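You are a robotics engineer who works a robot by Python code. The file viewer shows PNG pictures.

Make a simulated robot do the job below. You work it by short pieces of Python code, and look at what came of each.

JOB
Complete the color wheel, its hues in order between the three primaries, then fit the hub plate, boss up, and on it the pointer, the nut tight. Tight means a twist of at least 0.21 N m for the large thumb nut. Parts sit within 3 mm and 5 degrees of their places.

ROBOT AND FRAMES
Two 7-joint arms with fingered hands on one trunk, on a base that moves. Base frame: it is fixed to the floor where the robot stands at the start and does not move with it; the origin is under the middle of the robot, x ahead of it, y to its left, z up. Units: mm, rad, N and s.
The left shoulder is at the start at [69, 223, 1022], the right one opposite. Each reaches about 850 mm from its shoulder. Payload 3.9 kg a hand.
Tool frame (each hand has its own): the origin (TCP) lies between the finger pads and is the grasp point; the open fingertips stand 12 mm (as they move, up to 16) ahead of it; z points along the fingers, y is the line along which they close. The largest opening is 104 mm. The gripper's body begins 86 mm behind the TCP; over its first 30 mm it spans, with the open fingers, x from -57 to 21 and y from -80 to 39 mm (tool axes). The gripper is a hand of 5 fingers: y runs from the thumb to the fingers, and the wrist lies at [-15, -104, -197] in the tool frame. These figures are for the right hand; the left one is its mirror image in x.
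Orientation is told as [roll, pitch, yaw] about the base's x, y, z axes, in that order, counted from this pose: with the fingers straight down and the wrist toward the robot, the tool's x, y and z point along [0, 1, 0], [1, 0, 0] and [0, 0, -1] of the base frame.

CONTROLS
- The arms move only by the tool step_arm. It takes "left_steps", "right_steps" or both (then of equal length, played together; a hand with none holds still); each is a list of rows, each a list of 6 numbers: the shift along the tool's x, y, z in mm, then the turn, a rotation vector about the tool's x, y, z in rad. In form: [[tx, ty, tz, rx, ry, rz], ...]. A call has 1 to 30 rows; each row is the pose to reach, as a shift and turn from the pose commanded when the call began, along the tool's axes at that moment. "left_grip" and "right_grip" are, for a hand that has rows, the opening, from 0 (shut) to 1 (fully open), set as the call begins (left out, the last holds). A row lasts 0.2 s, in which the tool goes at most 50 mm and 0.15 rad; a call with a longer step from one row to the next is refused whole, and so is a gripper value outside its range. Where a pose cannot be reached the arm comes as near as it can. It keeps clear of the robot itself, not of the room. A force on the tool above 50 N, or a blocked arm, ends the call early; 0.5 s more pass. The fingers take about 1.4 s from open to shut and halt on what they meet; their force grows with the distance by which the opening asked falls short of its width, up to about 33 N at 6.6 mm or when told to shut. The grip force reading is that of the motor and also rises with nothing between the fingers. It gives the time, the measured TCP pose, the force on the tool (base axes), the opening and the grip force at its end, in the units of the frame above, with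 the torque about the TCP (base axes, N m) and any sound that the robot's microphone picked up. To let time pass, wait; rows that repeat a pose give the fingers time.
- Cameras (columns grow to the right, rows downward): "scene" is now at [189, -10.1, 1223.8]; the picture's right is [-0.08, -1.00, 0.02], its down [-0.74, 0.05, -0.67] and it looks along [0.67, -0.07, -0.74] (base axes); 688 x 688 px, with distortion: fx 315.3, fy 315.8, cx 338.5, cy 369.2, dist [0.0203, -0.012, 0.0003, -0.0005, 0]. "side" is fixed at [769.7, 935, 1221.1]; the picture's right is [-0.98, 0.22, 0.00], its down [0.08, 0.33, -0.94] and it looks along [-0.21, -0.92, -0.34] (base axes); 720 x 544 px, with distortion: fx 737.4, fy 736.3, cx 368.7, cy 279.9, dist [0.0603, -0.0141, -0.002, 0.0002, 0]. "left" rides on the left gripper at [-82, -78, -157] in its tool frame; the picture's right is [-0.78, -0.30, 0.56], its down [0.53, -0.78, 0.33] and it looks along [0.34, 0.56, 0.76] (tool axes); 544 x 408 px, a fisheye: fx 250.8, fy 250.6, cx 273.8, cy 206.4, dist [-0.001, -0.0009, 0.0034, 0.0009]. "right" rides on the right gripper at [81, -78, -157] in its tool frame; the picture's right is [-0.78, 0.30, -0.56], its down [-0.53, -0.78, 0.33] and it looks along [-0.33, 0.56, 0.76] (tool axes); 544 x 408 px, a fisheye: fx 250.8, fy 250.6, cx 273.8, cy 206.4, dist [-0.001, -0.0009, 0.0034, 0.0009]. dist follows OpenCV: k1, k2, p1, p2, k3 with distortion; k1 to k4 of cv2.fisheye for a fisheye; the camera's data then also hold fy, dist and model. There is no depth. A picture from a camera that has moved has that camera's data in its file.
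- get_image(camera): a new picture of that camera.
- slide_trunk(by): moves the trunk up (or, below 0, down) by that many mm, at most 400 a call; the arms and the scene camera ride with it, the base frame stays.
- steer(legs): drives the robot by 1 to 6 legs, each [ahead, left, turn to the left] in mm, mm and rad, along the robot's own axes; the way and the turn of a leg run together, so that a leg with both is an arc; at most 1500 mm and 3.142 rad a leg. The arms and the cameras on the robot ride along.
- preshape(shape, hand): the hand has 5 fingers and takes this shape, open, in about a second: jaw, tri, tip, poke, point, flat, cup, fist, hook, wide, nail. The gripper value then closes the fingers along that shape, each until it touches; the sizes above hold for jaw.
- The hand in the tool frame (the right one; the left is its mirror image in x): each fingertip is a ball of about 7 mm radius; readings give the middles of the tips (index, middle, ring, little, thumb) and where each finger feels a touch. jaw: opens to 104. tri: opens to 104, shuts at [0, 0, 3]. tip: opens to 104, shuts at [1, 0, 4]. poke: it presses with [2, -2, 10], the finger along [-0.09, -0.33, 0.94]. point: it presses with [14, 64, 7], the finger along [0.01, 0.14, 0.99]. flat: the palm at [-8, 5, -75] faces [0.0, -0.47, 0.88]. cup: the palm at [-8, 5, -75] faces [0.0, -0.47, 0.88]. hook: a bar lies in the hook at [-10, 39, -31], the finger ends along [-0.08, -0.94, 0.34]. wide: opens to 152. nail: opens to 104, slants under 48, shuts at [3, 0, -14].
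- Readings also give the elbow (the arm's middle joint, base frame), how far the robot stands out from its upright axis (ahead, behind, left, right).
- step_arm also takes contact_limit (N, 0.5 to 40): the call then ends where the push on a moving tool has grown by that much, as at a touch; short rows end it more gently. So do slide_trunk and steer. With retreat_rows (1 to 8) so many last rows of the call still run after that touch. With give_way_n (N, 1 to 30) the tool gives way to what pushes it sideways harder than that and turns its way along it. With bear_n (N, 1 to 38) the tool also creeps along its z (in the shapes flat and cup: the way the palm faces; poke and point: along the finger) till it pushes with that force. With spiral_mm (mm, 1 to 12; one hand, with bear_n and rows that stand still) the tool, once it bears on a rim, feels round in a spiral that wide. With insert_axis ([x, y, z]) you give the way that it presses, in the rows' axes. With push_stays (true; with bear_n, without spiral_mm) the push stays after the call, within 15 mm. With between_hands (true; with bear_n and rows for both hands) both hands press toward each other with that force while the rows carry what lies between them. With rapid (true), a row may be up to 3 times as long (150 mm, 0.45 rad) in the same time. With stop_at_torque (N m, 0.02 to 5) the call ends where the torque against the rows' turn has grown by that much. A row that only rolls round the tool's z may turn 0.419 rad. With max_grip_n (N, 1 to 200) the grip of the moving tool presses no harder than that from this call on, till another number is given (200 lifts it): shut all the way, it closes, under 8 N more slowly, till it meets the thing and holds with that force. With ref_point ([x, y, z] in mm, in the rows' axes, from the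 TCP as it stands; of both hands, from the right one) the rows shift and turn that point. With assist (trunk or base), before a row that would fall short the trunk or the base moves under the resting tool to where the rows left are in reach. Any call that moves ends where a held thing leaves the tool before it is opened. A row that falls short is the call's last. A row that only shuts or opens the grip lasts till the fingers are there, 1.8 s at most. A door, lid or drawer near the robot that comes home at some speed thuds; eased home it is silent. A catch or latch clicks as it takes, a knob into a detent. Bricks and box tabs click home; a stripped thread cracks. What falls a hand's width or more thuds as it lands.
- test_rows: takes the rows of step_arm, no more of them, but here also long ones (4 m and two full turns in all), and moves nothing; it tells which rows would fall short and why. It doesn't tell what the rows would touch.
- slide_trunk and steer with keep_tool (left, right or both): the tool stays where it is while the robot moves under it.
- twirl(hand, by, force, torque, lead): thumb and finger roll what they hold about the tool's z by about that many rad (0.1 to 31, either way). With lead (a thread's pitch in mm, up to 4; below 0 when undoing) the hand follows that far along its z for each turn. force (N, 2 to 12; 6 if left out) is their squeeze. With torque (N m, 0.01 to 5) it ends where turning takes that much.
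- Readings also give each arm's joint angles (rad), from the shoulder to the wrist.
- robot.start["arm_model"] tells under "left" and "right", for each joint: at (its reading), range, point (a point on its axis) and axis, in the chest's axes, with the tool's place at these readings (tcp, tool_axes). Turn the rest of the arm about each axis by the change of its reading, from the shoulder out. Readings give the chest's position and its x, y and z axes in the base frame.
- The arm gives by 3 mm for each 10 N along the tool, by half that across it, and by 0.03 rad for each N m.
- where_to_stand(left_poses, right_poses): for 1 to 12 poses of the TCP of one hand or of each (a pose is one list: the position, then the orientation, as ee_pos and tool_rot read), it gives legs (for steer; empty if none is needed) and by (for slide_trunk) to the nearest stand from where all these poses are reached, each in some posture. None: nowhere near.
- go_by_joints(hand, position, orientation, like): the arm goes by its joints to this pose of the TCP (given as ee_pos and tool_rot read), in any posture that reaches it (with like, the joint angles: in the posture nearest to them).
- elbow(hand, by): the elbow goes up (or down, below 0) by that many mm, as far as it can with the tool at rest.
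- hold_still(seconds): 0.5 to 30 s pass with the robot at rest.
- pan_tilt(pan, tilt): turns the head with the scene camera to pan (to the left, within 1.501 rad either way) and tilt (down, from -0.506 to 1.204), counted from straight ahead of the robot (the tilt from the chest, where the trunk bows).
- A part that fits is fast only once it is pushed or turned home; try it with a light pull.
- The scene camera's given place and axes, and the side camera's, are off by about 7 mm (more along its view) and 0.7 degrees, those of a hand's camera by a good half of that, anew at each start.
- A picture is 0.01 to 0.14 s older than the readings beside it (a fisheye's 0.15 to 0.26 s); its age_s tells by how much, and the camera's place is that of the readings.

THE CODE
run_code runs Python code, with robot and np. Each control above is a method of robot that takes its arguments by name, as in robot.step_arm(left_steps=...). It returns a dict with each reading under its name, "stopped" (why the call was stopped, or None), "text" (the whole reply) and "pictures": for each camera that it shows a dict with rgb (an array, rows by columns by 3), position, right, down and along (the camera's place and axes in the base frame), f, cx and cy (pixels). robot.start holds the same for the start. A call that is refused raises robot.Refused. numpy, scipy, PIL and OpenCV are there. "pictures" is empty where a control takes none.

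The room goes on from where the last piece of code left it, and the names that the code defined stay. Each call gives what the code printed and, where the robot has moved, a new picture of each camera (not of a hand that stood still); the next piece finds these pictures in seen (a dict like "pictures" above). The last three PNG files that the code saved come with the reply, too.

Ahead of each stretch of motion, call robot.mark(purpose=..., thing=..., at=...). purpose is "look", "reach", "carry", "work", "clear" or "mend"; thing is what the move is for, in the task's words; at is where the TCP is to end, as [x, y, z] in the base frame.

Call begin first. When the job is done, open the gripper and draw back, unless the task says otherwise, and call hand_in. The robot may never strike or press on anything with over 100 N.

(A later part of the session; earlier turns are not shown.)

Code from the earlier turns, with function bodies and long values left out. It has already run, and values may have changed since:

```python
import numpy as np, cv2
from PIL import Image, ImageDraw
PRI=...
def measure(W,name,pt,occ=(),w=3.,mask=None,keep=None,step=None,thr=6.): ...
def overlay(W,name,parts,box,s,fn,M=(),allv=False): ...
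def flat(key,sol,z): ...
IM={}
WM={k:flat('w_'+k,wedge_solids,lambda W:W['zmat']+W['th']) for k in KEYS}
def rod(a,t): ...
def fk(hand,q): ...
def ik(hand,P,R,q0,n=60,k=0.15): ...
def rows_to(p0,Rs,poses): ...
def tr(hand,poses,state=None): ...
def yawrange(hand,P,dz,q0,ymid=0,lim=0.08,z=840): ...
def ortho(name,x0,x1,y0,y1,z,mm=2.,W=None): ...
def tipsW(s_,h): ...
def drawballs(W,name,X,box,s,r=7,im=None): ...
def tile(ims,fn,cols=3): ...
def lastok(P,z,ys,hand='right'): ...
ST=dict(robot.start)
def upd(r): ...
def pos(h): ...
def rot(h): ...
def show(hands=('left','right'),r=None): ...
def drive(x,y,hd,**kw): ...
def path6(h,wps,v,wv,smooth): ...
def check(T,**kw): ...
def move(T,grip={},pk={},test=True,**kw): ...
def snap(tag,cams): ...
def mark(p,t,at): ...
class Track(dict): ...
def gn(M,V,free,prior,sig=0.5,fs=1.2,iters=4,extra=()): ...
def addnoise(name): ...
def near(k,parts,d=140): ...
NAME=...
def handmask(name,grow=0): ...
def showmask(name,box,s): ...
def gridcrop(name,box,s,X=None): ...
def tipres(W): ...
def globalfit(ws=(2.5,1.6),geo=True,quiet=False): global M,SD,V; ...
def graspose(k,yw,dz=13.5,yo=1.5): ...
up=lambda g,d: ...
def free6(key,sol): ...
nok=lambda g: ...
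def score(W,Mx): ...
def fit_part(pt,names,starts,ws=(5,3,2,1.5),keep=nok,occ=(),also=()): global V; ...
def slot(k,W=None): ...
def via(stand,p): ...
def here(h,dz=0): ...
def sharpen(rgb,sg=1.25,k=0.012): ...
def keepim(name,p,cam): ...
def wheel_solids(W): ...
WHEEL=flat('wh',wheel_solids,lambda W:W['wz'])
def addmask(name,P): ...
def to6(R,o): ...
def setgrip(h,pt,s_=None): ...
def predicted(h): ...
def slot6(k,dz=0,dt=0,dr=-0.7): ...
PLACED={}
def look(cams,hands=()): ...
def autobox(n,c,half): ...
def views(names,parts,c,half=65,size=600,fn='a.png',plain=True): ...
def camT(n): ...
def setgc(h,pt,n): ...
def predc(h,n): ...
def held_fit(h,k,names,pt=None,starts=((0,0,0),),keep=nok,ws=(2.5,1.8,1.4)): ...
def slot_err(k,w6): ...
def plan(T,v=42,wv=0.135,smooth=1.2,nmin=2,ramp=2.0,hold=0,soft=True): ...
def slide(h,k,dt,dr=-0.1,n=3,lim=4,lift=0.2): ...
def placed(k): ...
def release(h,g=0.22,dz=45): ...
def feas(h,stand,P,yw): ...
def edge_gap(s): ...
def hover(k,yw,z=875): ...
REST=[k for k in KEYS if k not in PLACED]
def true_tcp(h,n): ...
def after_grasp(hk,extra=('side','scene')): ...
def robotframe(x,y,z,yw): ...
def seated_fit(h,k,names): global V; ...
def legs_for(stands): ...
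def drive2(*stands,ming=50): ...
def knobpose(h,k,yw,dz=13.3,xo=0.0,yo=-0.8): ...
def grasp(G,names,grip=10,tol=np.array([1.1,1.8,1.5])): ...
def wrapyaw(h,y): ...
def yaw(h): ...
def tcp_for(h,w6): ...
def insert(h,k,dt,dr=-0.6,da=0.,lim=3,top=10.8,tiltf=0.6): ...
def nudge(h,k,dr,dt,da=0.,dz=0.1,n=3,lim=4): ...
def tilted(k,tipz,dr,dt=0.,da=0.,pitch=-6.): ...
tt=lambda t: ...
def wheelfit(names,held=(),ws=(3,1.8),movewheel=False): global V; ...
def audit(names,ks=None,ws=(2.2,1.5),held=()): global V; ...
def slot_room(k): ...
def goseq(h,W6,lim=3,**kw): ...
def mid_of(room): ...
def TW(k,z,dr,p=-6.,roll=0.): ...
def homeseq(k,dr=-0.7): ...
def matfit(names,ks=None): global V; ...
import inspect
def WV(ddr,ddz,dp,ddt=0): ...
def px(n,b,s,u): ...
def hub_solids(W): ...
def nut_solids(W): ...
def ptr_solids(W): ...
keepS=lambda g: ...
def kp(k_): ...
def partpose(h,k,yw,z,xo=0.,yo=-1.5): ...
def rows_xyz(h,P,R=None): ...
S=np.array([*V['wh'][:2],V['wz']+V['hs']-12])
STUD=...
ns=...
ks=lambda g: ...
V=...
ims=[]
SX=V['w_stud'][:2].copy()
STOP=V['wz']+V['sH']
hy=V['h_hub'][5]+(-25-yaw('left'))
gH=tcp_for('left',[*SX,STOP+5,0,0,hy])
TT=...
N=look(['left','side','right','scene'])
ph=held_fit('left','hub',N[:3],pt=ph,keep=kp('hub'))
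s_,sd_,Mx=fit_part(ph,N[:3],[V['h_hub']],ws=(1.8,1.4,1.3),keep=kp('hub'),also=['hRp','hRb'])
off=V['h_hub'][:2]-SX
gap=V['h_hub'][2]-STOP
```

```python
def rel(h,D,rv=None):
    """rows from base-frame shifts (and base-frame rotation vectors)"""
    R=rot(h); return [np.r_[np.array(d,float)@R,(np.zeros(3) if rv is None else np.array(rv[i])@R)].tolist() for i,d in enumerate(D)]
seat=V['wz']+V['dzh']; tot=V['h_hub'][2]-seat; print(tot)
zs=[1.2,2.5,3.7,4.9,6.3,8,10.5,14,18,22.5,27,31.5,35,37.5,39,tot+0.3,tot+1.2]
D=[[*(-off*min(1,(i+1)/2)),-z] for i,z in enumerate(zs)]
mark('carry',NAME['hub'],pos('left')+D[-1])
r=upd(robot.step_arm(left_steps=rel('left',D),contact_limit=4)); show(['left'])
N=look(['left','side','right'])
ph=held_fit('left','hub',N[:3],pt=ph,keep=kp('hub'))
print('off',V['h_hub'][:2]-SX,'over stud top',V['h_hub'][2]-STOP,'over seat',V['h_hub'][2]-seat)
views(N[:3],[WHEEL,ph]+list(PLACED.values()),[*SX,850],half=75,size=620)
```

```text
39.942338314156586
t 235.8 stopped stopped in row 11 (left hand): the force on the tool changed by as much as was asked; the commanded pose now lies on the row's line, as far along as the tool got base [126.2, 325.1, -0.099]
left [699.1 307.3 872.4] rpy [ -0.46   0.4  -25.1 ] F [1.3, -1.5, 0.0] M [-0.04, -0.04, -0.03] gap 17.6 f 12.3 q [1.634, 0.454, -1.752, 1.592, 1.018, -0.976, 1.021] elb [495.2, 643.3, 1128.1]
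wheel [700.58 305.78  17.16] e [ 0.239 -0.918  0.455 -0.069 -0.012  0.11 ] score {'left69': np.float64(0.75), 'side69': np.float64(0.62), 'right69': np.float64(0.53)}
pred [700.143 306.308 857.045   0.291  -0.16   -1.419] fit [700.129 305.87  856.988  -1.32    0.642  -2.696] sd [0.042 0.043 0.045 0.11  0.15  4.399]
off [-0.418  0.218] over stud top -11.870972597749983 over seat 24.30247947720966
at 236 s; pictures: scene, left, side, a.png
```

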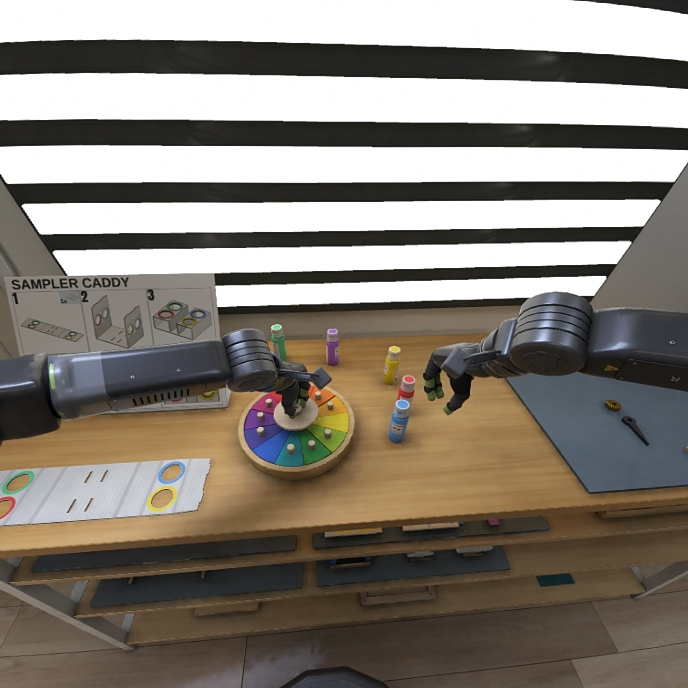

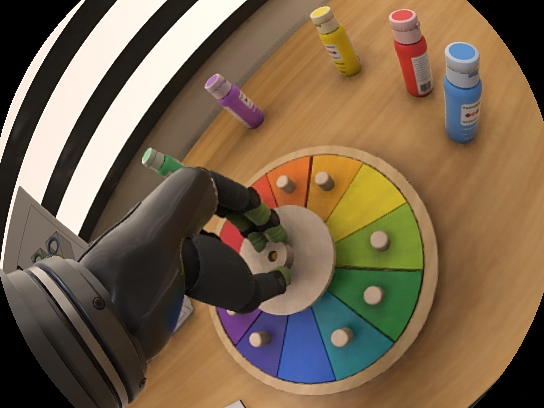

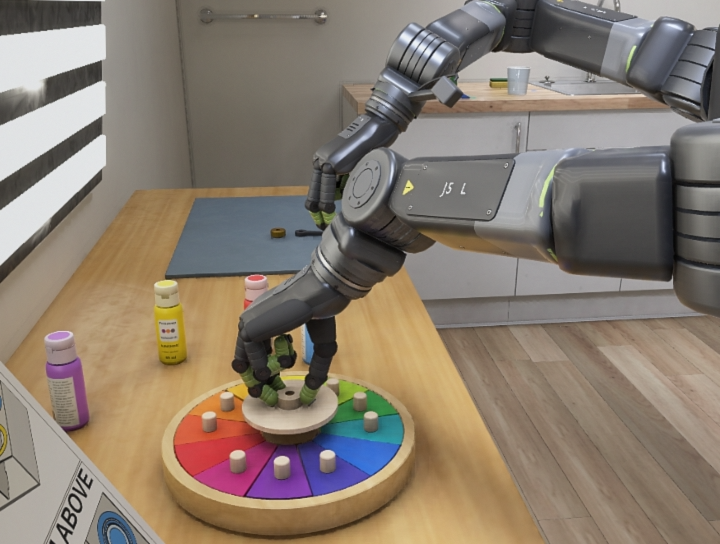

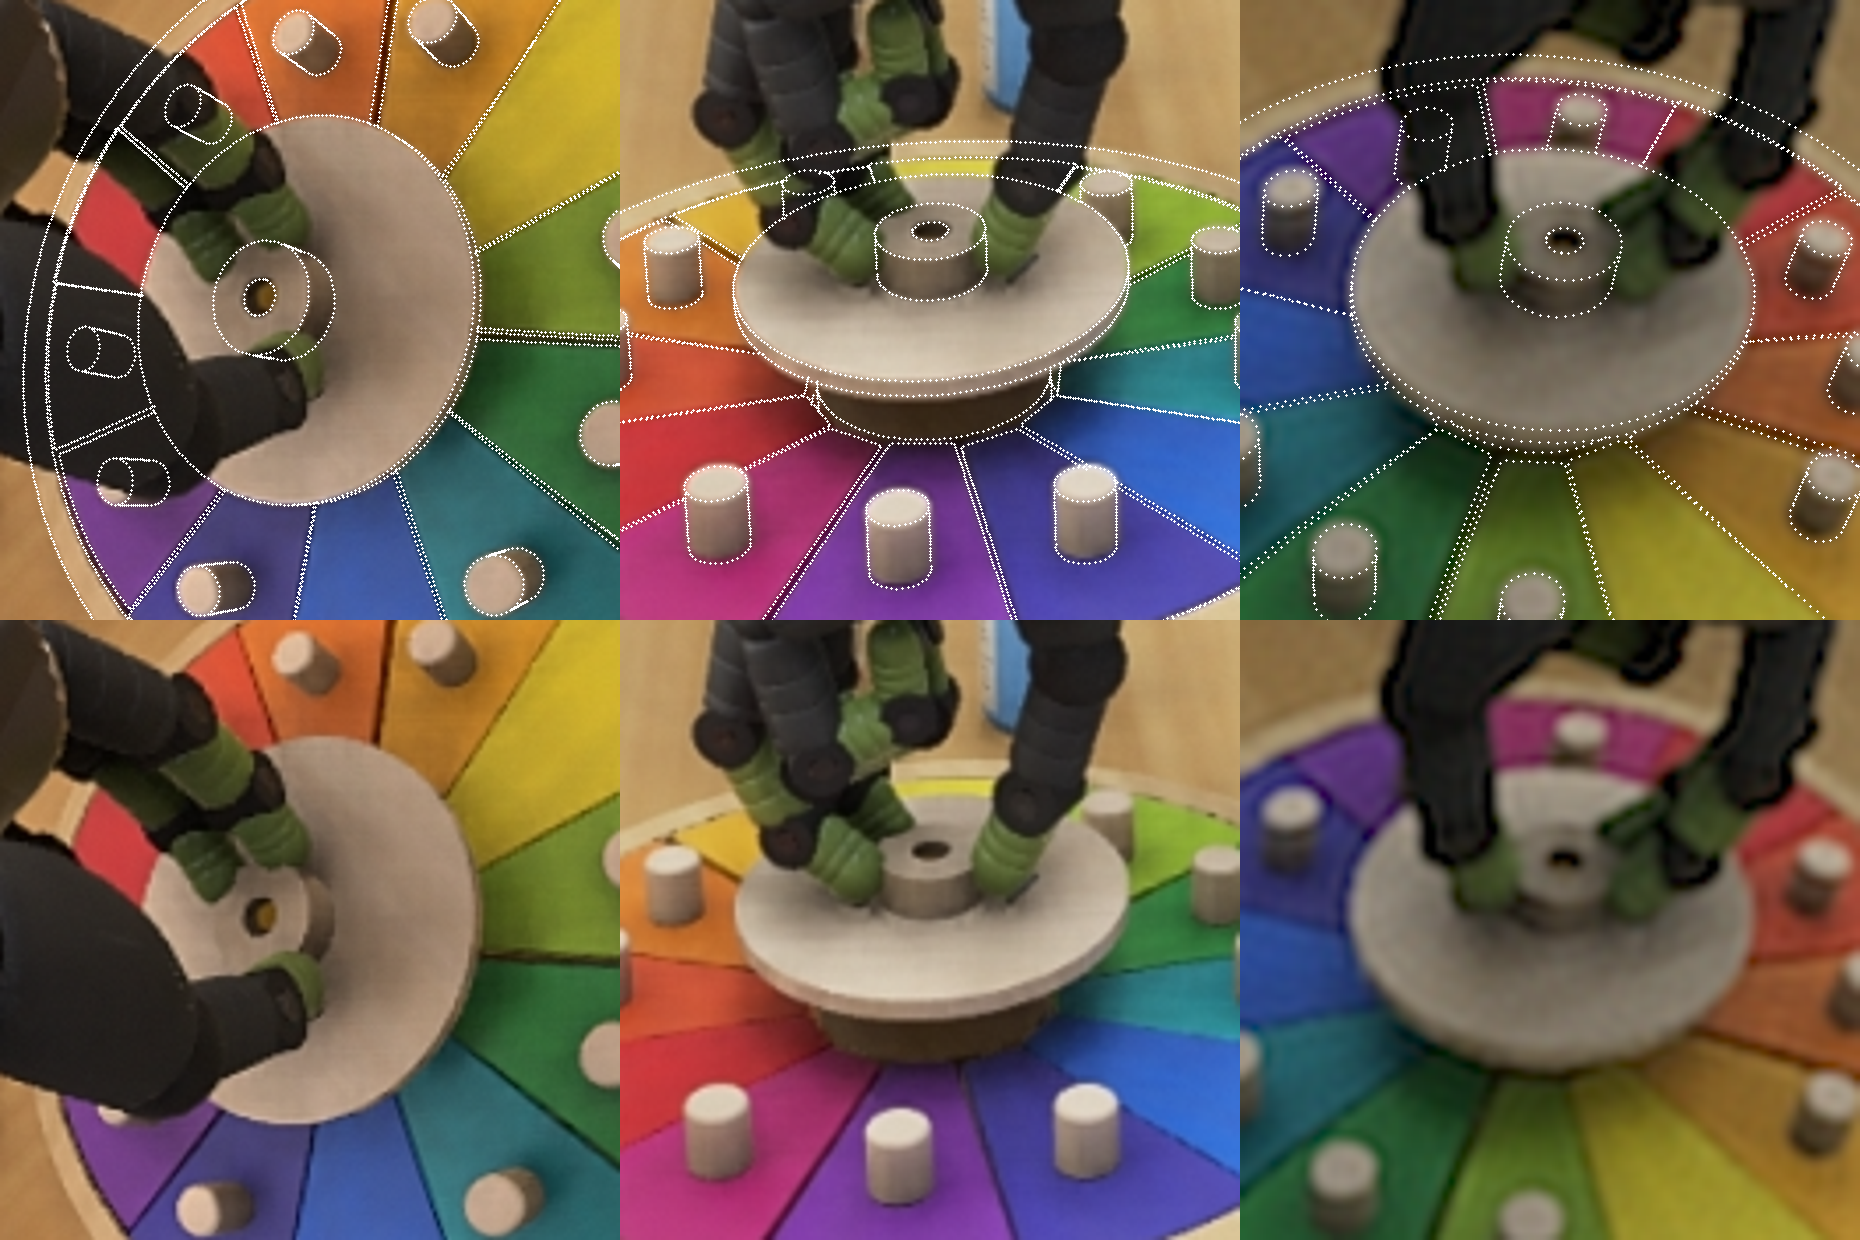

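```python
tot=V['h_hub'][2]-seat
zs=[0.5,1.5,2.6,3.8,5.5,8,11.5,15,18.5,21,22.8,tot+0.2,tot+1.2]
D=[[*(np.array([0.6,-0.7])*min(1,(i+1)/2)),-z] for i,z in enumerate(zs)]
r=upd(robot.step_arm(left_steps=rel('left',D),contact_limit=6)); show(['left'])
N=look(['left','side','right'])
ph=held_fit('left','hub',N[:3],pt=ph,keep=kp('hub'))
print('off',V['h_hub'][:2]-SX,'over stud top',V['h_hub'][2]-STOP,'over seat',V['h_hub'][2]-seat)
views(N[:3],[WHEEL,ph]+list(PLACED.values()),[*SX,845],half=75,size=620)
```

```text
t 238.7 stopped None base [126.2, 325.1, -0.099]
left [699.5 306.3 848.1] rpy [ -0.52   0.4  -24.98] F [-0.3, 0.8, 2.6] M [0.01, -0.08, 0.02] gap 16.7 f 12.2 q [1.587, 0.445, -1.761, 1.569, 0.969, -0.948, 1.037] elb [495.1, 637.9, 1115.0]
wheel [700.58 305.78  17.16] e [ 0.26  -2.291  0.22  -0.148  0.113  0.038] score {'left70': np.float64(0.76), 'side70': np.float64(0.63), 'right70': np.float64(0.6)}
pred [700.528 305.28  833.823  -1.373   0.5    -2.679] fit [700.484 305.786 833.571   0.005   0.004  -1.792] sd [0.044 0.046 0.05  0.1   0.107 1.608]
off [-0.062  0.135] over stud top -35.287912991464964 over seat 0.8855390834946775
at 239 s; pictures: scene, left, side, a.png
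```

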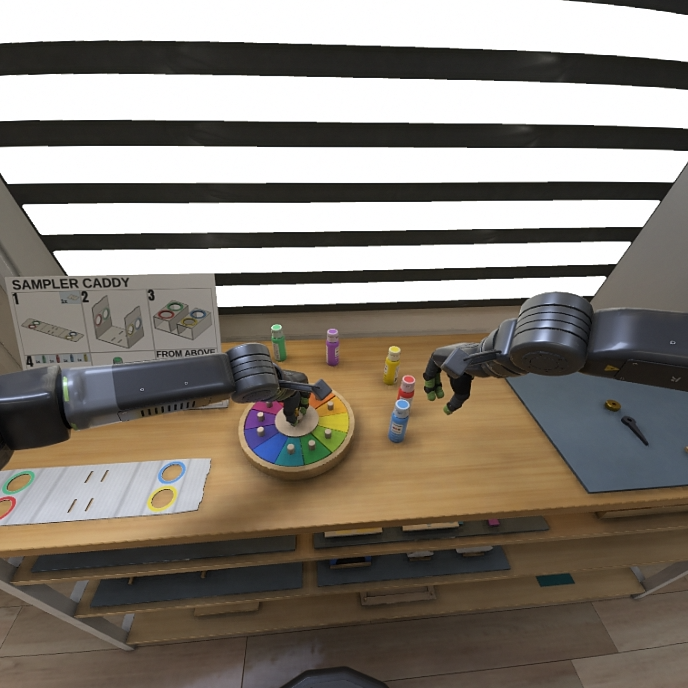

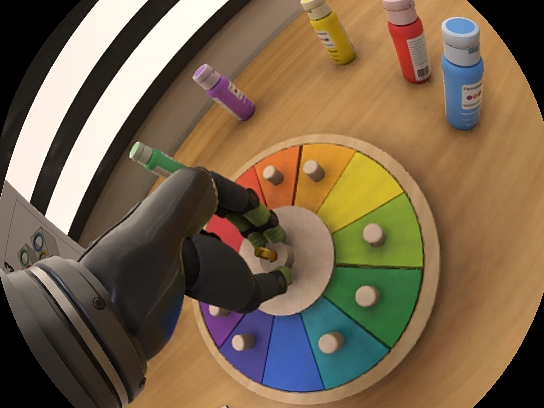

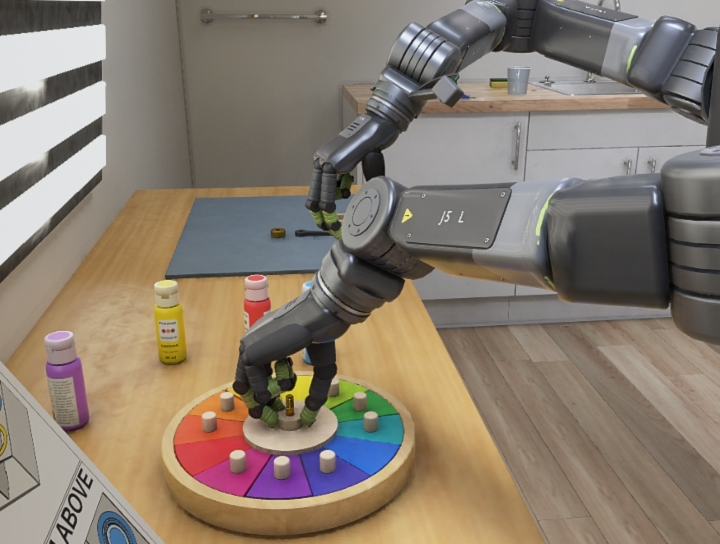

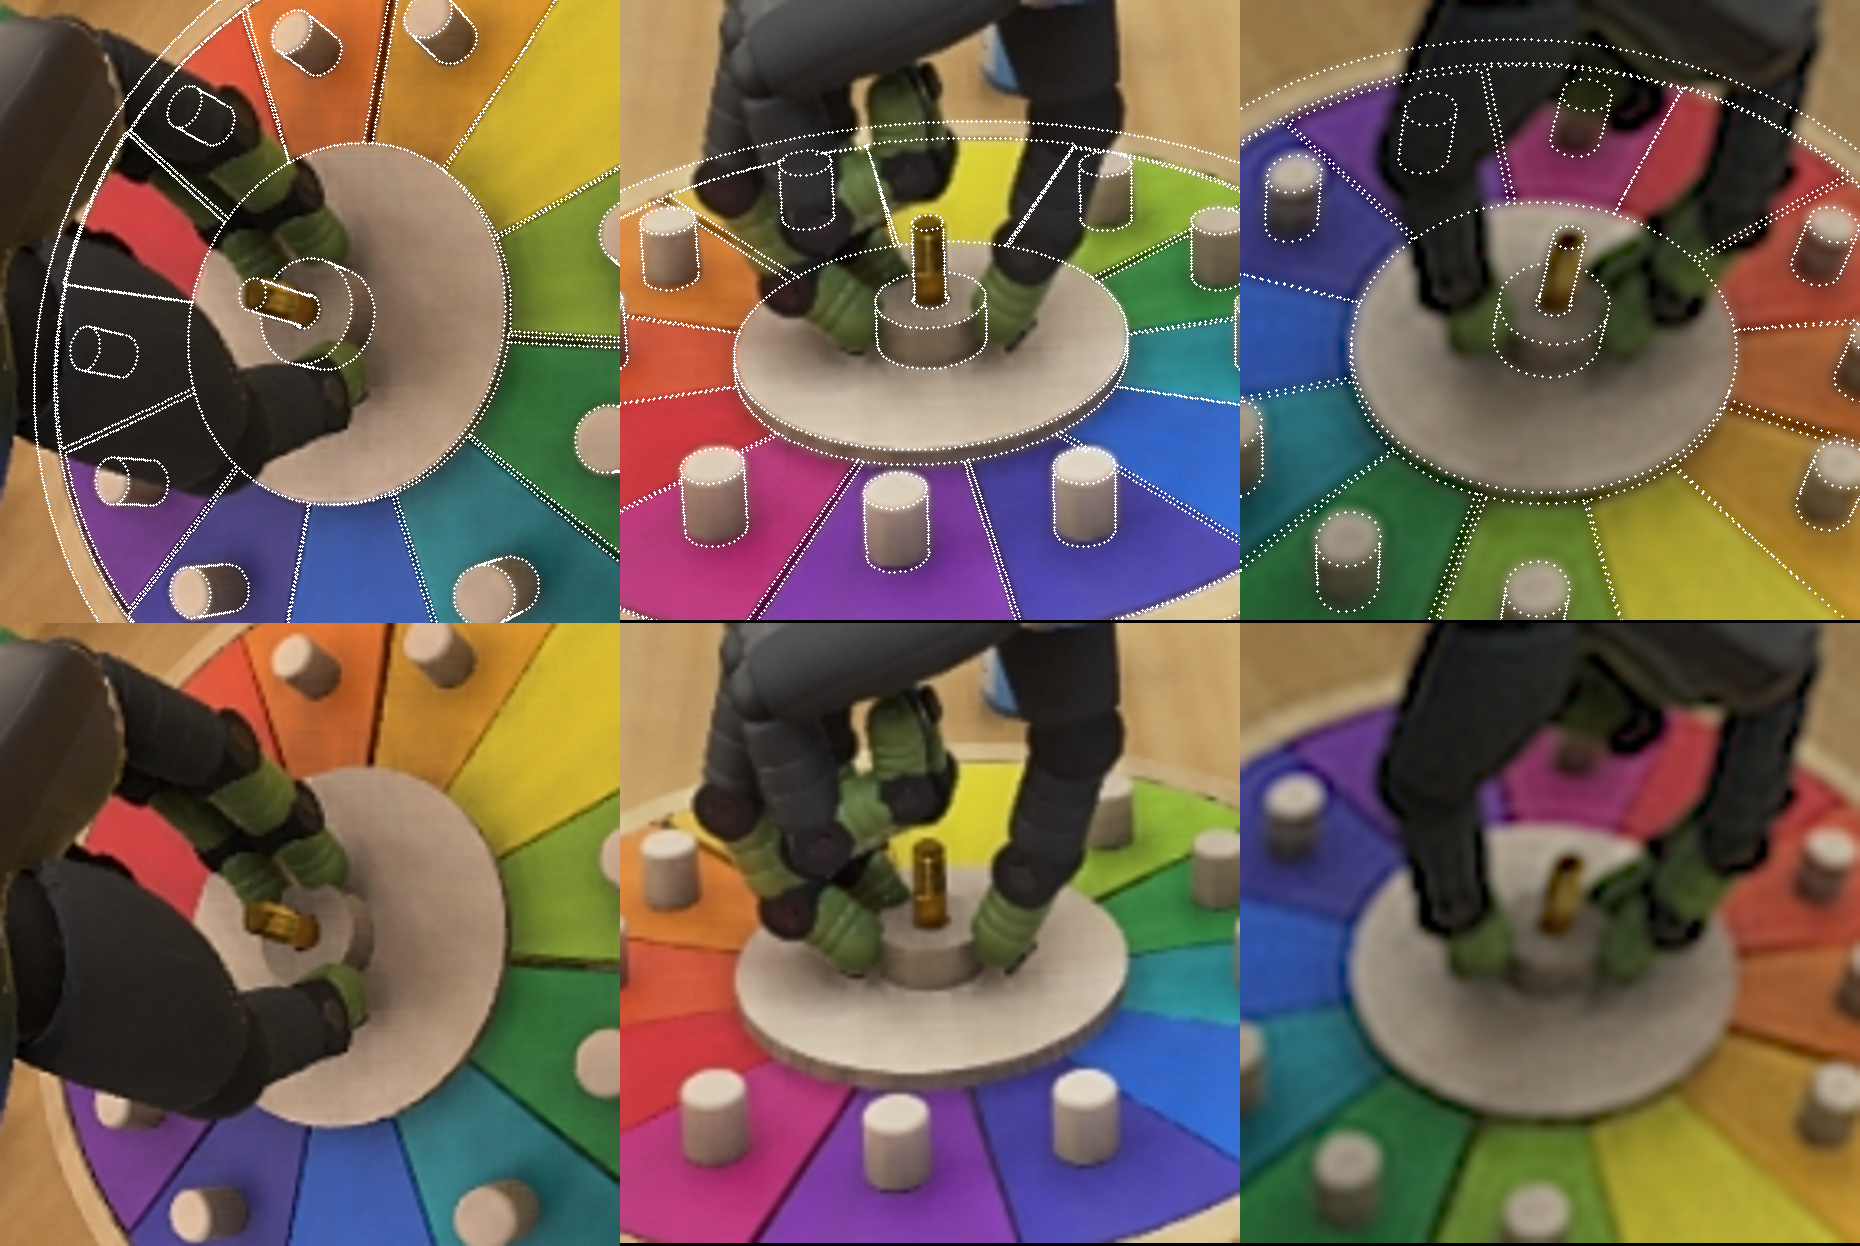

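```python
mark('clear',NAME['hub'],pos('left')+[0,0,55])
release('left',0.33,55); show(['left'])
N=look(['left','side','right'])
wheelfit(N,[ph],ws=(4,2.5,1.6))
b=V['h_hub'].copy(); PRI['h_hub']=(b,np.array([3,3,2,2,2,.01]))
print(fit_part(ph,N,[b],ws=(2.5,1.8,1.4),keep=kp('hub'),occ=[WHEEL]+list(PLACED.values()))[0],V['h_hub'],V['h_hub'][2]-V['wz'])
views(N[:2],[WHEEL,ph]+list(PLACED.values()),[*SX,845],half=75,size=620)
pp=(587.5,-418.4,815); np_=(631.9,-417.5,821)
for st in((60,-300,-5.4),(80,-250,-5.4),(70,-350,-5.4),(90,-300,-5.4)):
    print(st,round(edge_gap(st)))
    for y in(-104.6,): print('  ',feas('right',st,pp,y)); 
    for y in(-15,-45,): print('  ',feas('left',st,np_,y))
```

```text
t 241.2 stopped None base [126.2, 325.0, -0.099]
left [701.6 304.5 901.4] rpy [ -0.4   0.4 -25.1] F [-0.4, 0.8, -0.2] M [-0.02, -0.01, 0.02] gap 33.4 f 0.0 q [1.676, 0.456, -1.721, 1.597, 1.073, -1.018, 0.99] elb [494.5, 642.4, 1142.7]
0.7461156660856116 [701.21  305.564 833.819  -0.07    0.019  -1.792] 1.4347693497869614
(60, -300, -5.4) 101
   right yaw -105: err 0 margin 0.21 q [ 1.65 -0.05 -2.01  0.96 -1.58  1.8  -0.43] elbow [ 399. -517. 1114.] wrist [ 599. -313. 1012.] reach 578
   left yaw -15: err 0 margin 0.48 q [ 1.23  0.07 -1.27  1.29  0.55 -1.32  0.99] elbow [414. -99. 992.] wrist [ 535. -376. 1018.] reach 528
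   left yaw -45: err 0 margin 0.54 q [ 1.2   0.14 -1.17  1.26  0.84 -1.1   0.33] elbow [412. -76. 985.] wrist [ 569. -333. 1018.] reach 533
(80, -250, -5.4) 86
   right yaw -105: err 0 margin 0.25 q [ 1.71  0.12 -2.05  1.2  -1.57  1.75 -0.37] elbow [ 415. -522. 1131.] wrist [ 599. -313. 1012.] reach 543
   left yaw -15: err 0 margin 0.35 q [ 1.25 -0.06 -1.32  1.2   0.54 -1.33  1.06] elbow [431. -92. 998.] wrist [ 535. -376. 1018.] reach 543
   left yaw -45: err 0 margin 0.43 q [ 1.22  0.03 -1.23  1.2   0.79 -1.1   0.42] elbow [432. -64. 990.] wrist [ 569. -333. 1018.] reach 543
(70, -350, -5.4) 86
   right yaw -105: err 0 margin 0.18 q [ 1.63 -0.17 -1.99  0.87 -1.56  1.83 -0.4 ] elbow [ 406. -527. 1107.] wrist [ 599. -313. 1012.] reach 588
   left yaw -15: err 0 margin 0.64 q [ 1.2   0.23 -1.27  1.48  0.57 -1.34  1.01] elbow [421. -97. 987.] wrist [ 535. -376. 1018.] reach 492
   left yaw -45: err 0 margin 0.70 q [ 1.16  0.3  -1.16  1.43  0.86 -1.12  0.33] elbow [414. -75. 978.] wrist [ 569. -333. 1018.] reach 502
(90, -300, -5.4) 71
   right yaw -105: err 0 margin 0.23 q [ 1.7   0.01 -2.05  1.15 -1.52  1.77 -0.31] elbow [ 429. -535. 1129.] wrist [ 599. -313. 1012.] reach 550
   left yaw -15: err 0 margin 0.51 q [ 1.23  0.11 -1.32  1.42  0.55 -1.37  1.09] elbow [444. -88. 991.] wrist [ 535. -376. 1018.] reach 504
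   left yaw -45: err 0 margin 0.59 q [ 1.18  0.19 -1.21  1.4   0.8  -1.14  0.44] elbow [439. -62. 980.] wrist [ 569. -333. 1018.] reach 507
at 241 s; pictures: scene, left, side, a.png
```

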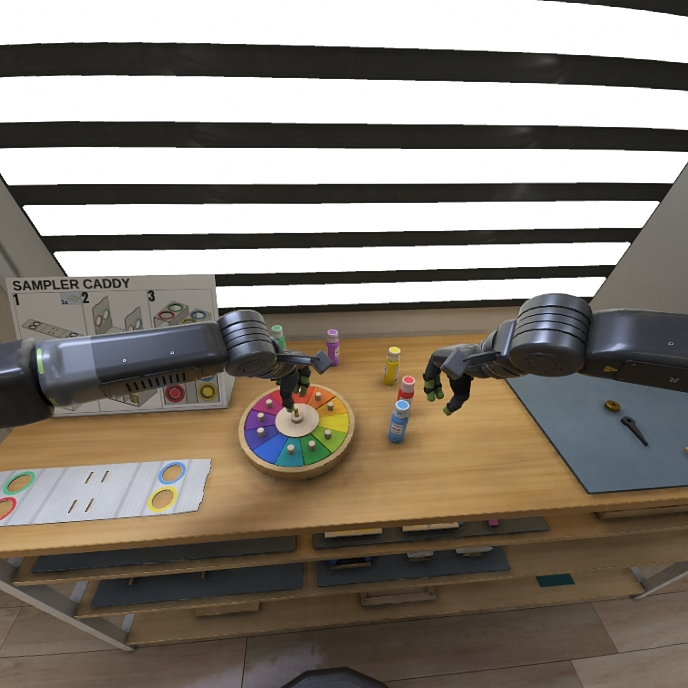

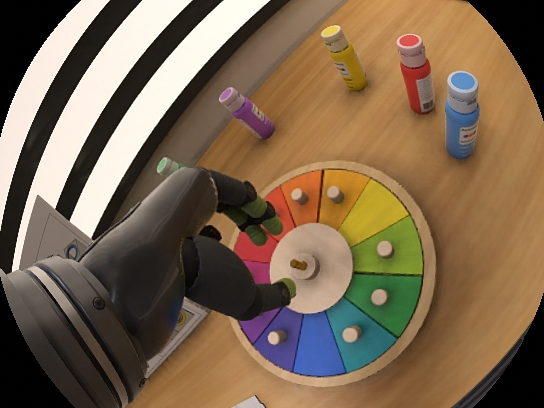

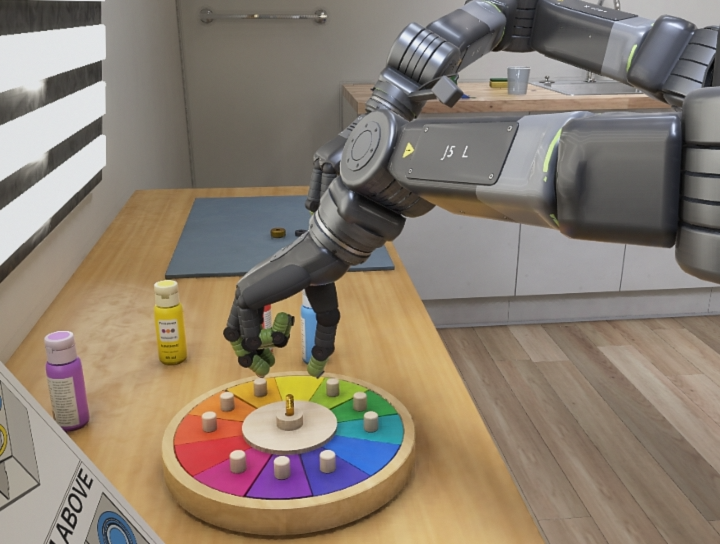

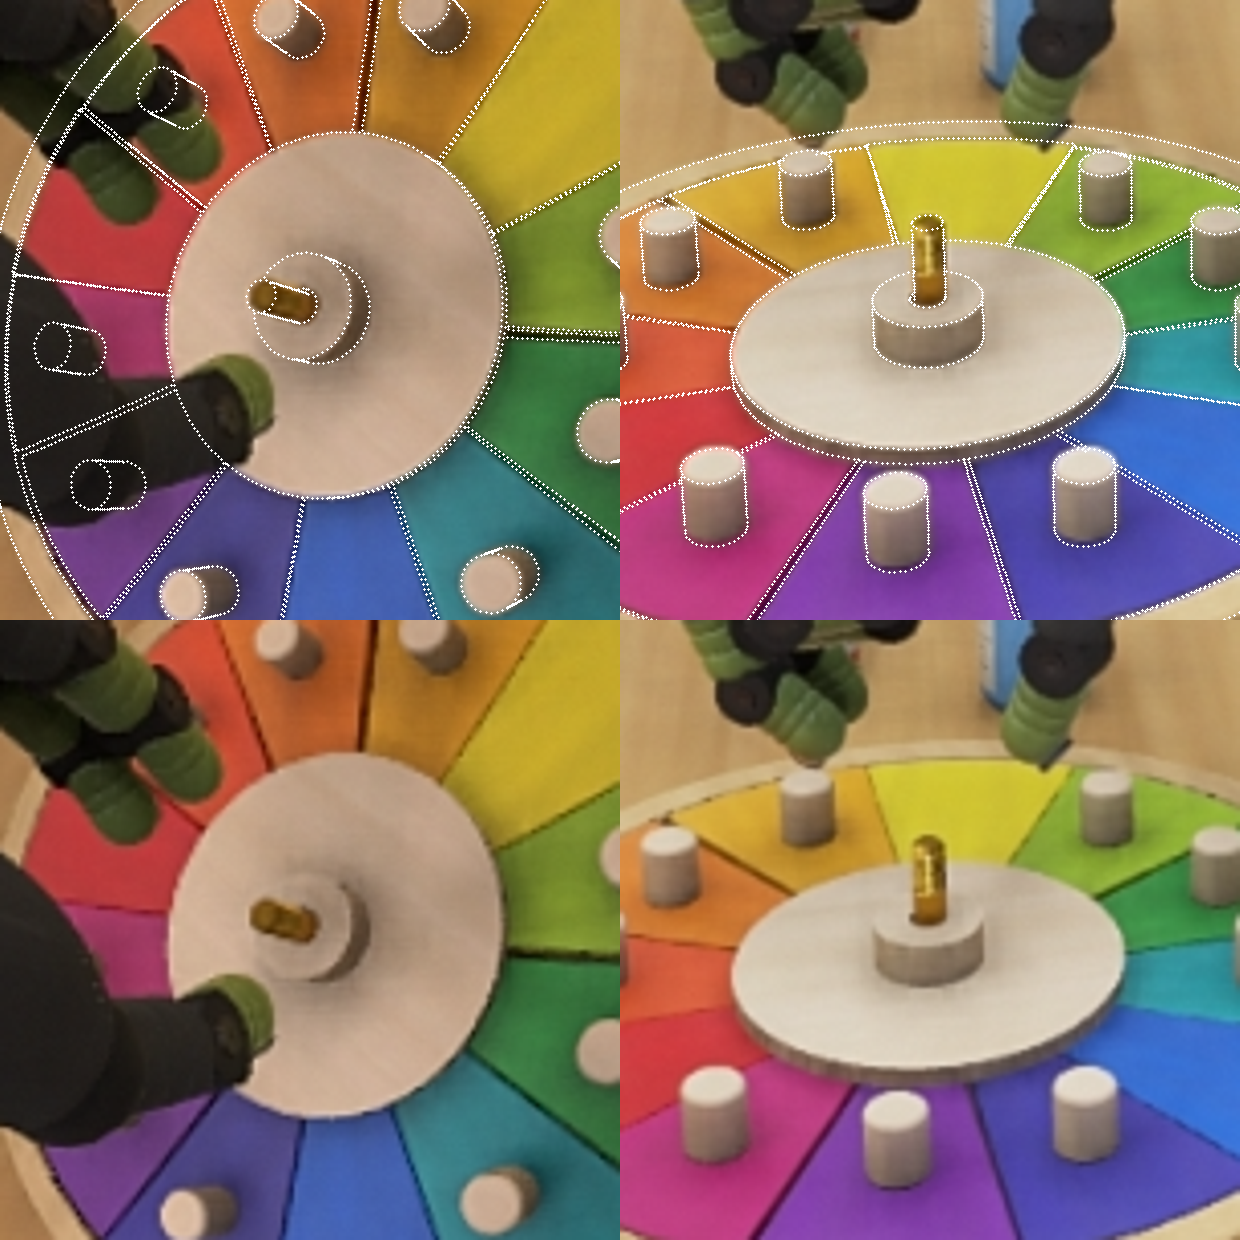

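```python
V['s_hub']=np.r_[V['h_hub'][:2],0.]; V['zhub']=V['h_hub'][2]
HUB=flat('s_hub',hub_solids,lambda W:W['zhub'])
st=(85,-270,-5.4)
lp=robotframe(480,230,962,-12); print(lp)
T={'left':[(697,320,940,-24.5),lp]}; print(check(T))
mark('clear',NAME['hub'],lp)
move(T); show(['left'])
mark('reach',NAME['ptr'],(587.5,-418.4,815))
upd(robot.preshape(shape='nail',hand='right')); print(ST['right_fingertips'],ST['right_finger_gap'])
upd(robot.preshape(shape='tip',hand='left')); print(ST['left_fingertips'],ST['left_finger_gap'])
drive2(st); show(['left','right'])
N=look(['scene','left','right'])
```

```text
(np.float64(626.5825039925328), np.float64(506.4313911597519), 962, np.float64(-17.67228217179515))
every row is in reach
t 243.8 stopped None base [126.2, 325.0, -0.099]
left [623.  509.5 965. ] rpy [ -0.06  -0.34 -17.53] F [-0.9, -1.3, -0.1] M [-0.02, 0.03, 0.02] gap 33.7 f 0.1 q [1.834, 1.115, -1.695, 2.11, 1.173, -1.126, 0.901] elb [370.2, 814.8, 1157.8]
[[1.0, 58.0, 2.7], [-9.0, -3.7, -44.6], [-24.9, -7.4, -56.3], [-37.1, -8.1, -62.3], [0.2, -59.2, 1.8]] 92.9
[[-1.0, 56.5, 2.4], [8.9, -4.0, -44.1], [25.4, -6.0, -54.5], [35.7, -8.5, -62.7], [-1.0, -58.1, 1.8]] 92.8
legs [[16.39, -596.2, 0.0]] least gap 79
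t 249.6 stopped None base [85.6, -275.5, -0.093]
left [579.1 -84.8 963.6] rpy [ -0.17  -0.34 -16.79] F [-0.1, -0.8, -0.3] M [0.0, 0.0, 0.0] gap 97.1 f 0.0 q [1.834, 1.115, -1.695, 2.11, 1.173, -1.126, 0.901] elb [320.5, 216.2, 1158.9]
right [ 551.4 -536.5  958.7] rpy [-0.29  0.17 10.89] F [0.3, 0.0, -0.6] M [-0.01, -0.05, 0.0] gap 92.2 f 0.0 q [2.098, 1.031, -2.037, 2.049, -1.888, 0.935, -2.272] elb [241.5, -783.0, 1202.4]
at 250 s; pictures: scene, right, left, side
```

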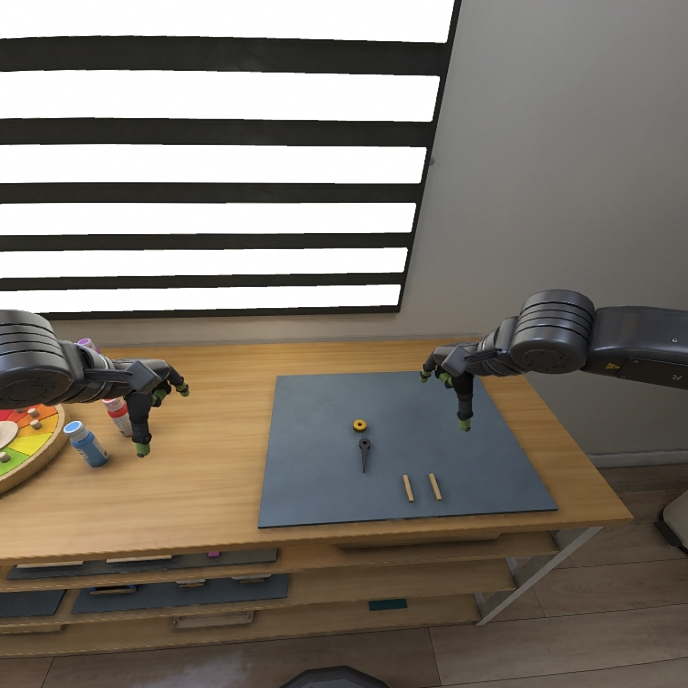

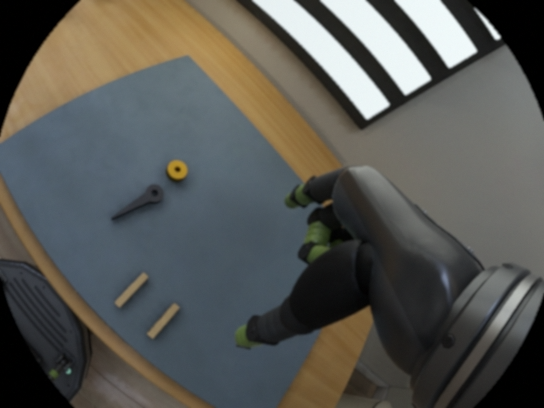

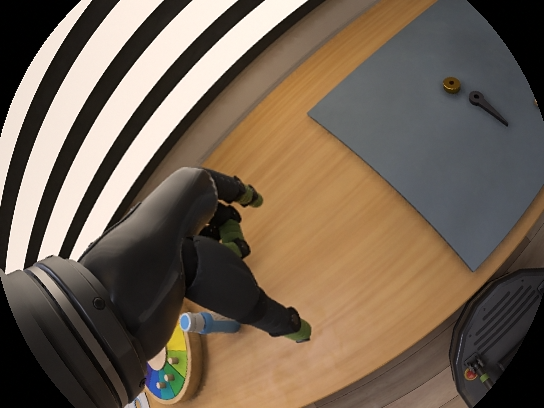

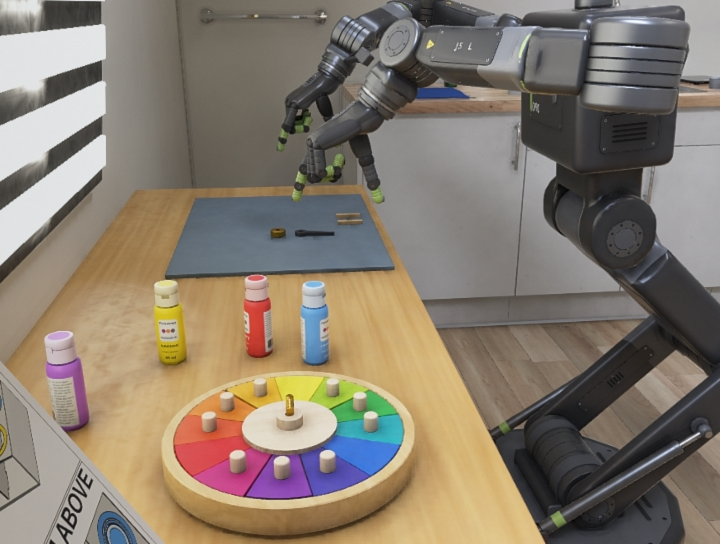

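```python
matfit(N)
pg=partpose('right','ptr',-102,V['zmat']+8,xo=-1.5,yo=-0.5); print(pg)
T={'right':[(570,-470,925,-40),(585,-422,875,-92),up(pg,32)]}
print(check(T))
mark('reach',NAME['ptr'],pg)
move(T,grip={'right':0.34},pk=dict(hold=1)); show(['right']); print(ST['right_fingertips'])
N=look(['right','left','side']); matfit(N[:2])
tp_,tR_=true_tcp('right',N[0]); print(tp_-pos('right'),'ring in tool',(np.r_[V['w_ptr'][:2],V['zmat']]-tp_)@tR_)
views(N,[WM[k_] for k_ in REST],[587,-418,830],half=70,size=620)
```

```text
scene72 [ 0.028  0.041 -0.027 -0.029 -0.031 -0.041] {'w_nut': 0.9, 'w_ptr': 0.66}
left72 [ 0.169 -0.636 -0.341 -0.019 -0.078  0.071] {}
right72 [ 0.596 -0.219  0.288  0.036  0.12   0.033] {'w_nut': 0.71, 'w_ptr': 0.72}
(np.float64(585.9489694132495), np.float64(-418.5521191421192), 817.1151849177189, -102)
every row is in reach
t 257.1 stopped None base [85.6, -275.6, -0.093]
right [ 585.1 -418.9  849.7] rpy [   0.17    0.06 -102.04] F [0.4, 0.3, -0.9] M [0.0, 0.01, -0.02] gap 35.4 f 0.0 q [1.709, 0.112, -1.976, 1.253, -1.597, 1.822, -0.346] elb [420.3, -544.4, 1148.7]
[[2.1, 25.2, -14.2], [-8.7, -3.5, -46.8], [-24.5, -7.0, -54.3], [-36.2, -8.9, -62.8], [2.9, -24.9, -14.5]]
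right73 [ 0.367 -1.319 -0.993  0.334  0.019 -0.26 ] {'w_nut': 0.33, 'w_ptr': 0.26}
left73 [ 0.169 -0.636 -0.341 -0.019 -0.078  0.071] {}
[ 0.721 -1.804  1.717] ring in tool [ 1.11  -2.718 42.298]
at 258 s; pictures: scene, right, side, a.png
```

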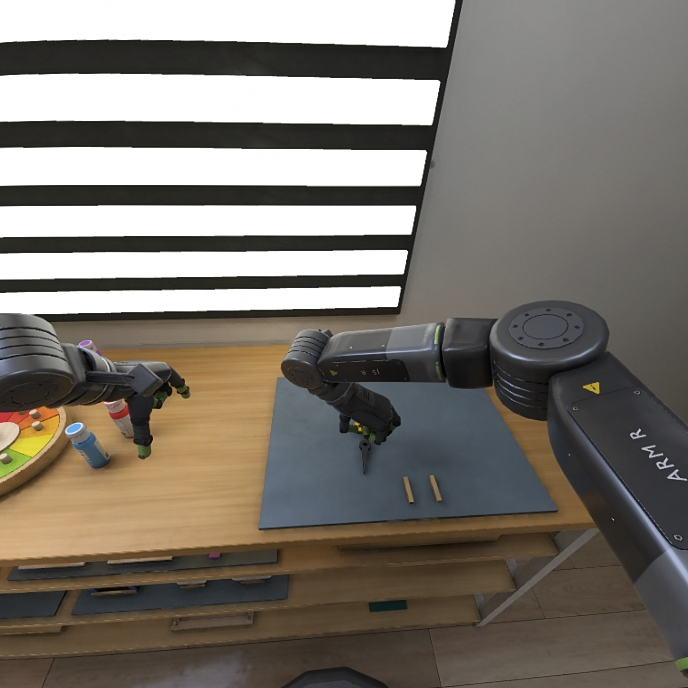

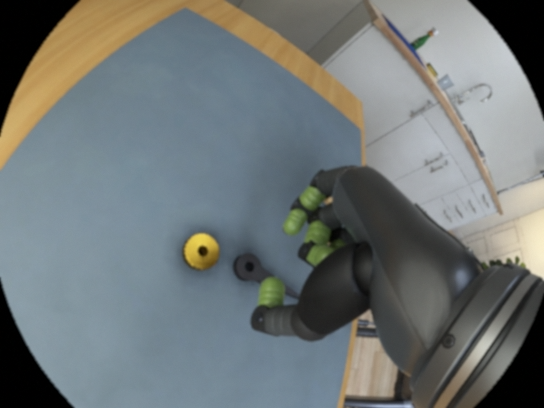

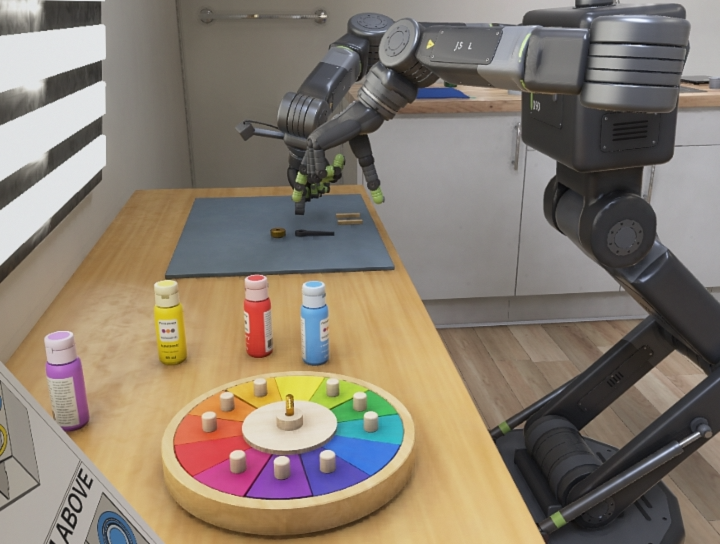

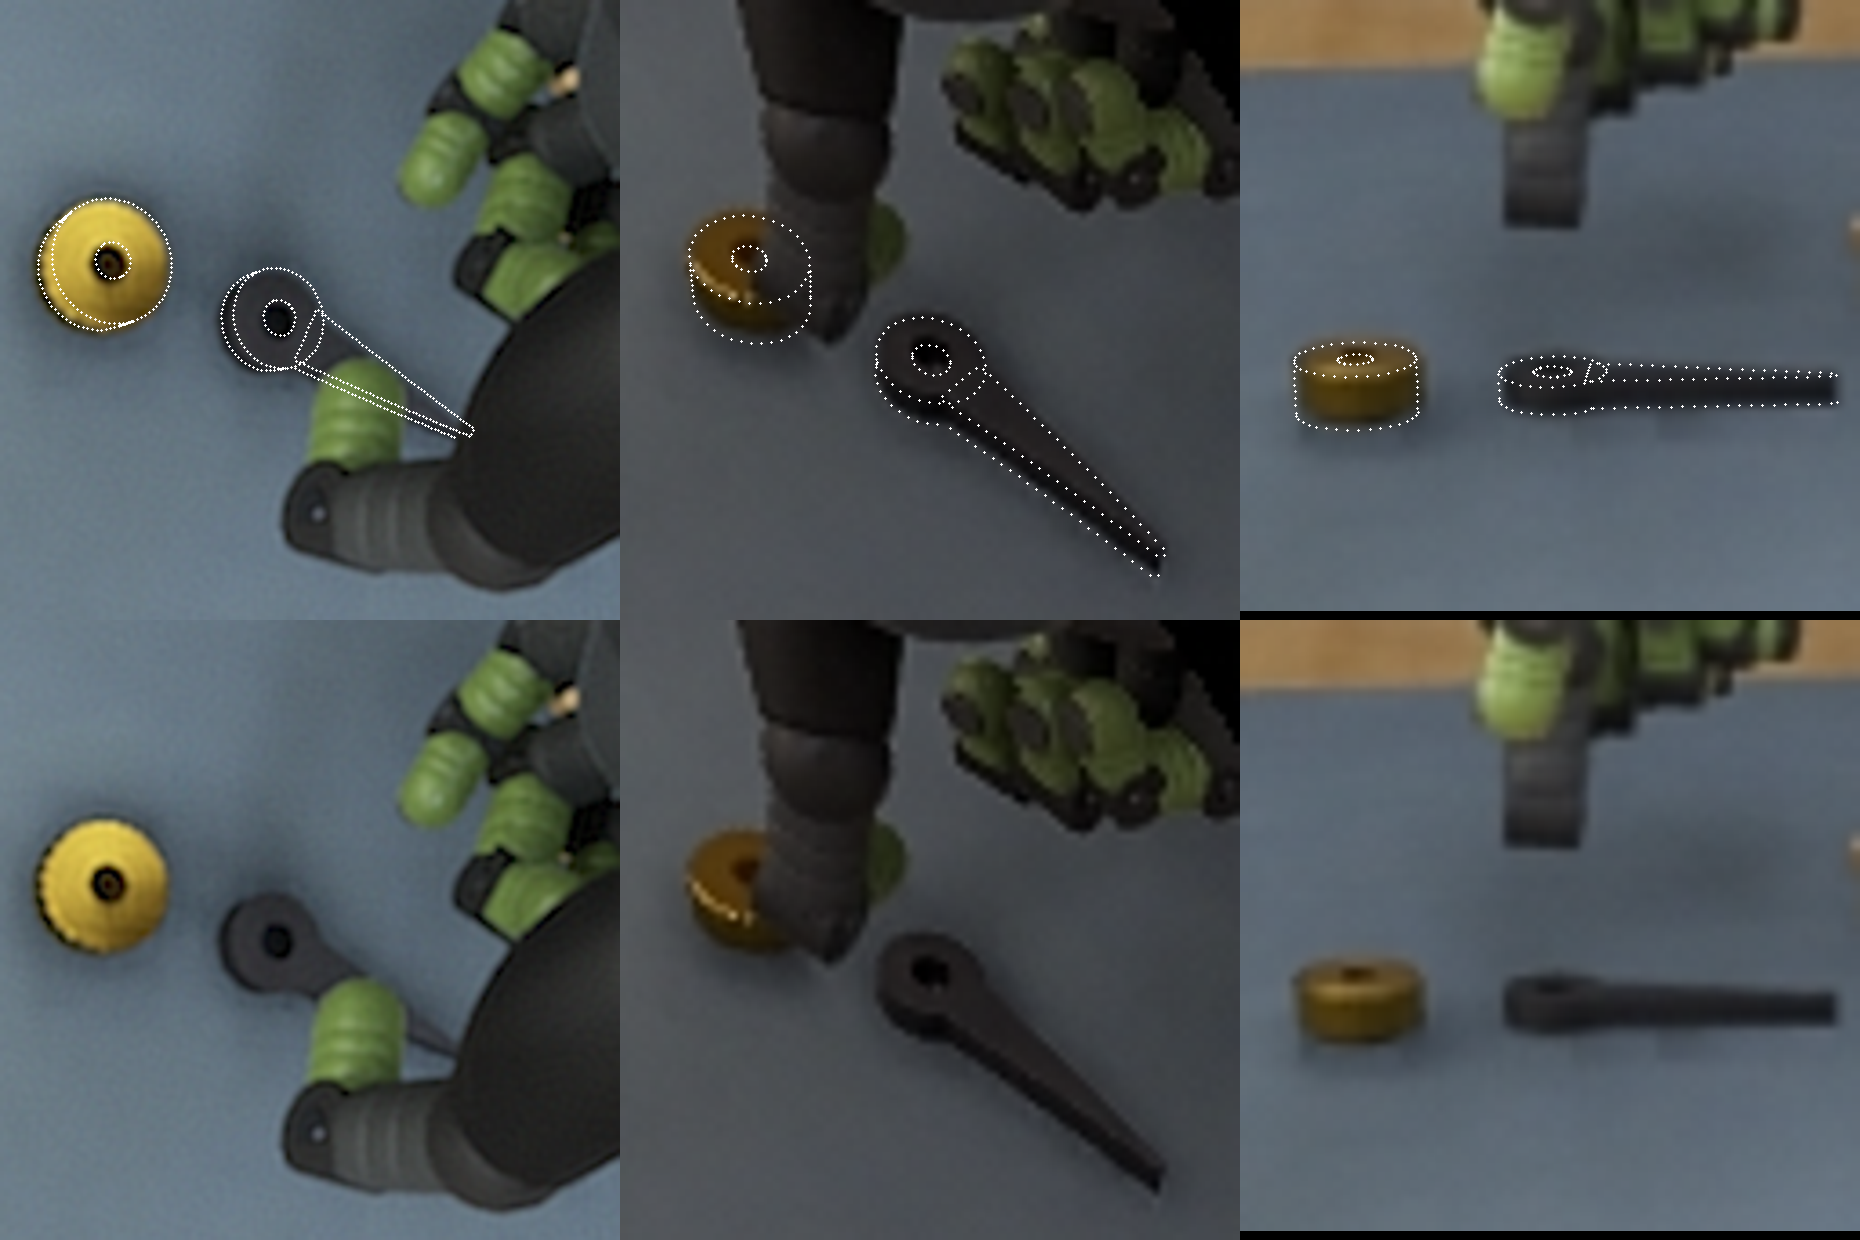

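```python
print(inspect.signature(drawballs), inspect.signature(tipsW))
tips=np.array(ST['right_fingertips'])[[0,4]]
X=tips@tR_.T+tp_
print(X, X.mean(0)[:2]-V['w_ptr'][:2])
ims=[]
for n in N+['scene'+N[0][5:]] if False else N:
    b=autobox(n,[587,-418,850],55); ims.append(gridcrop(n,b,620/(b[2]-b[0]),X))
b=autobox(N[0],[587,-418,830],70)
m=IM[N[0]]['mask']; mm=Image.fromarray((np.asarray(m)>0).astype(np.uint8)*255).convert('RGB').crop(b).resize((620,620)); ims.append(mm)
tile(ims,'a.png',2)
```

```text
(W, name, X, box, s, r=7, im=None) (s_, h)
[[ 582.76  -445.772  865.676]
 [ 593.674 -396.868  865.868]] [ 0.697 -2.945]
at 258 s; pictures: a.png
```

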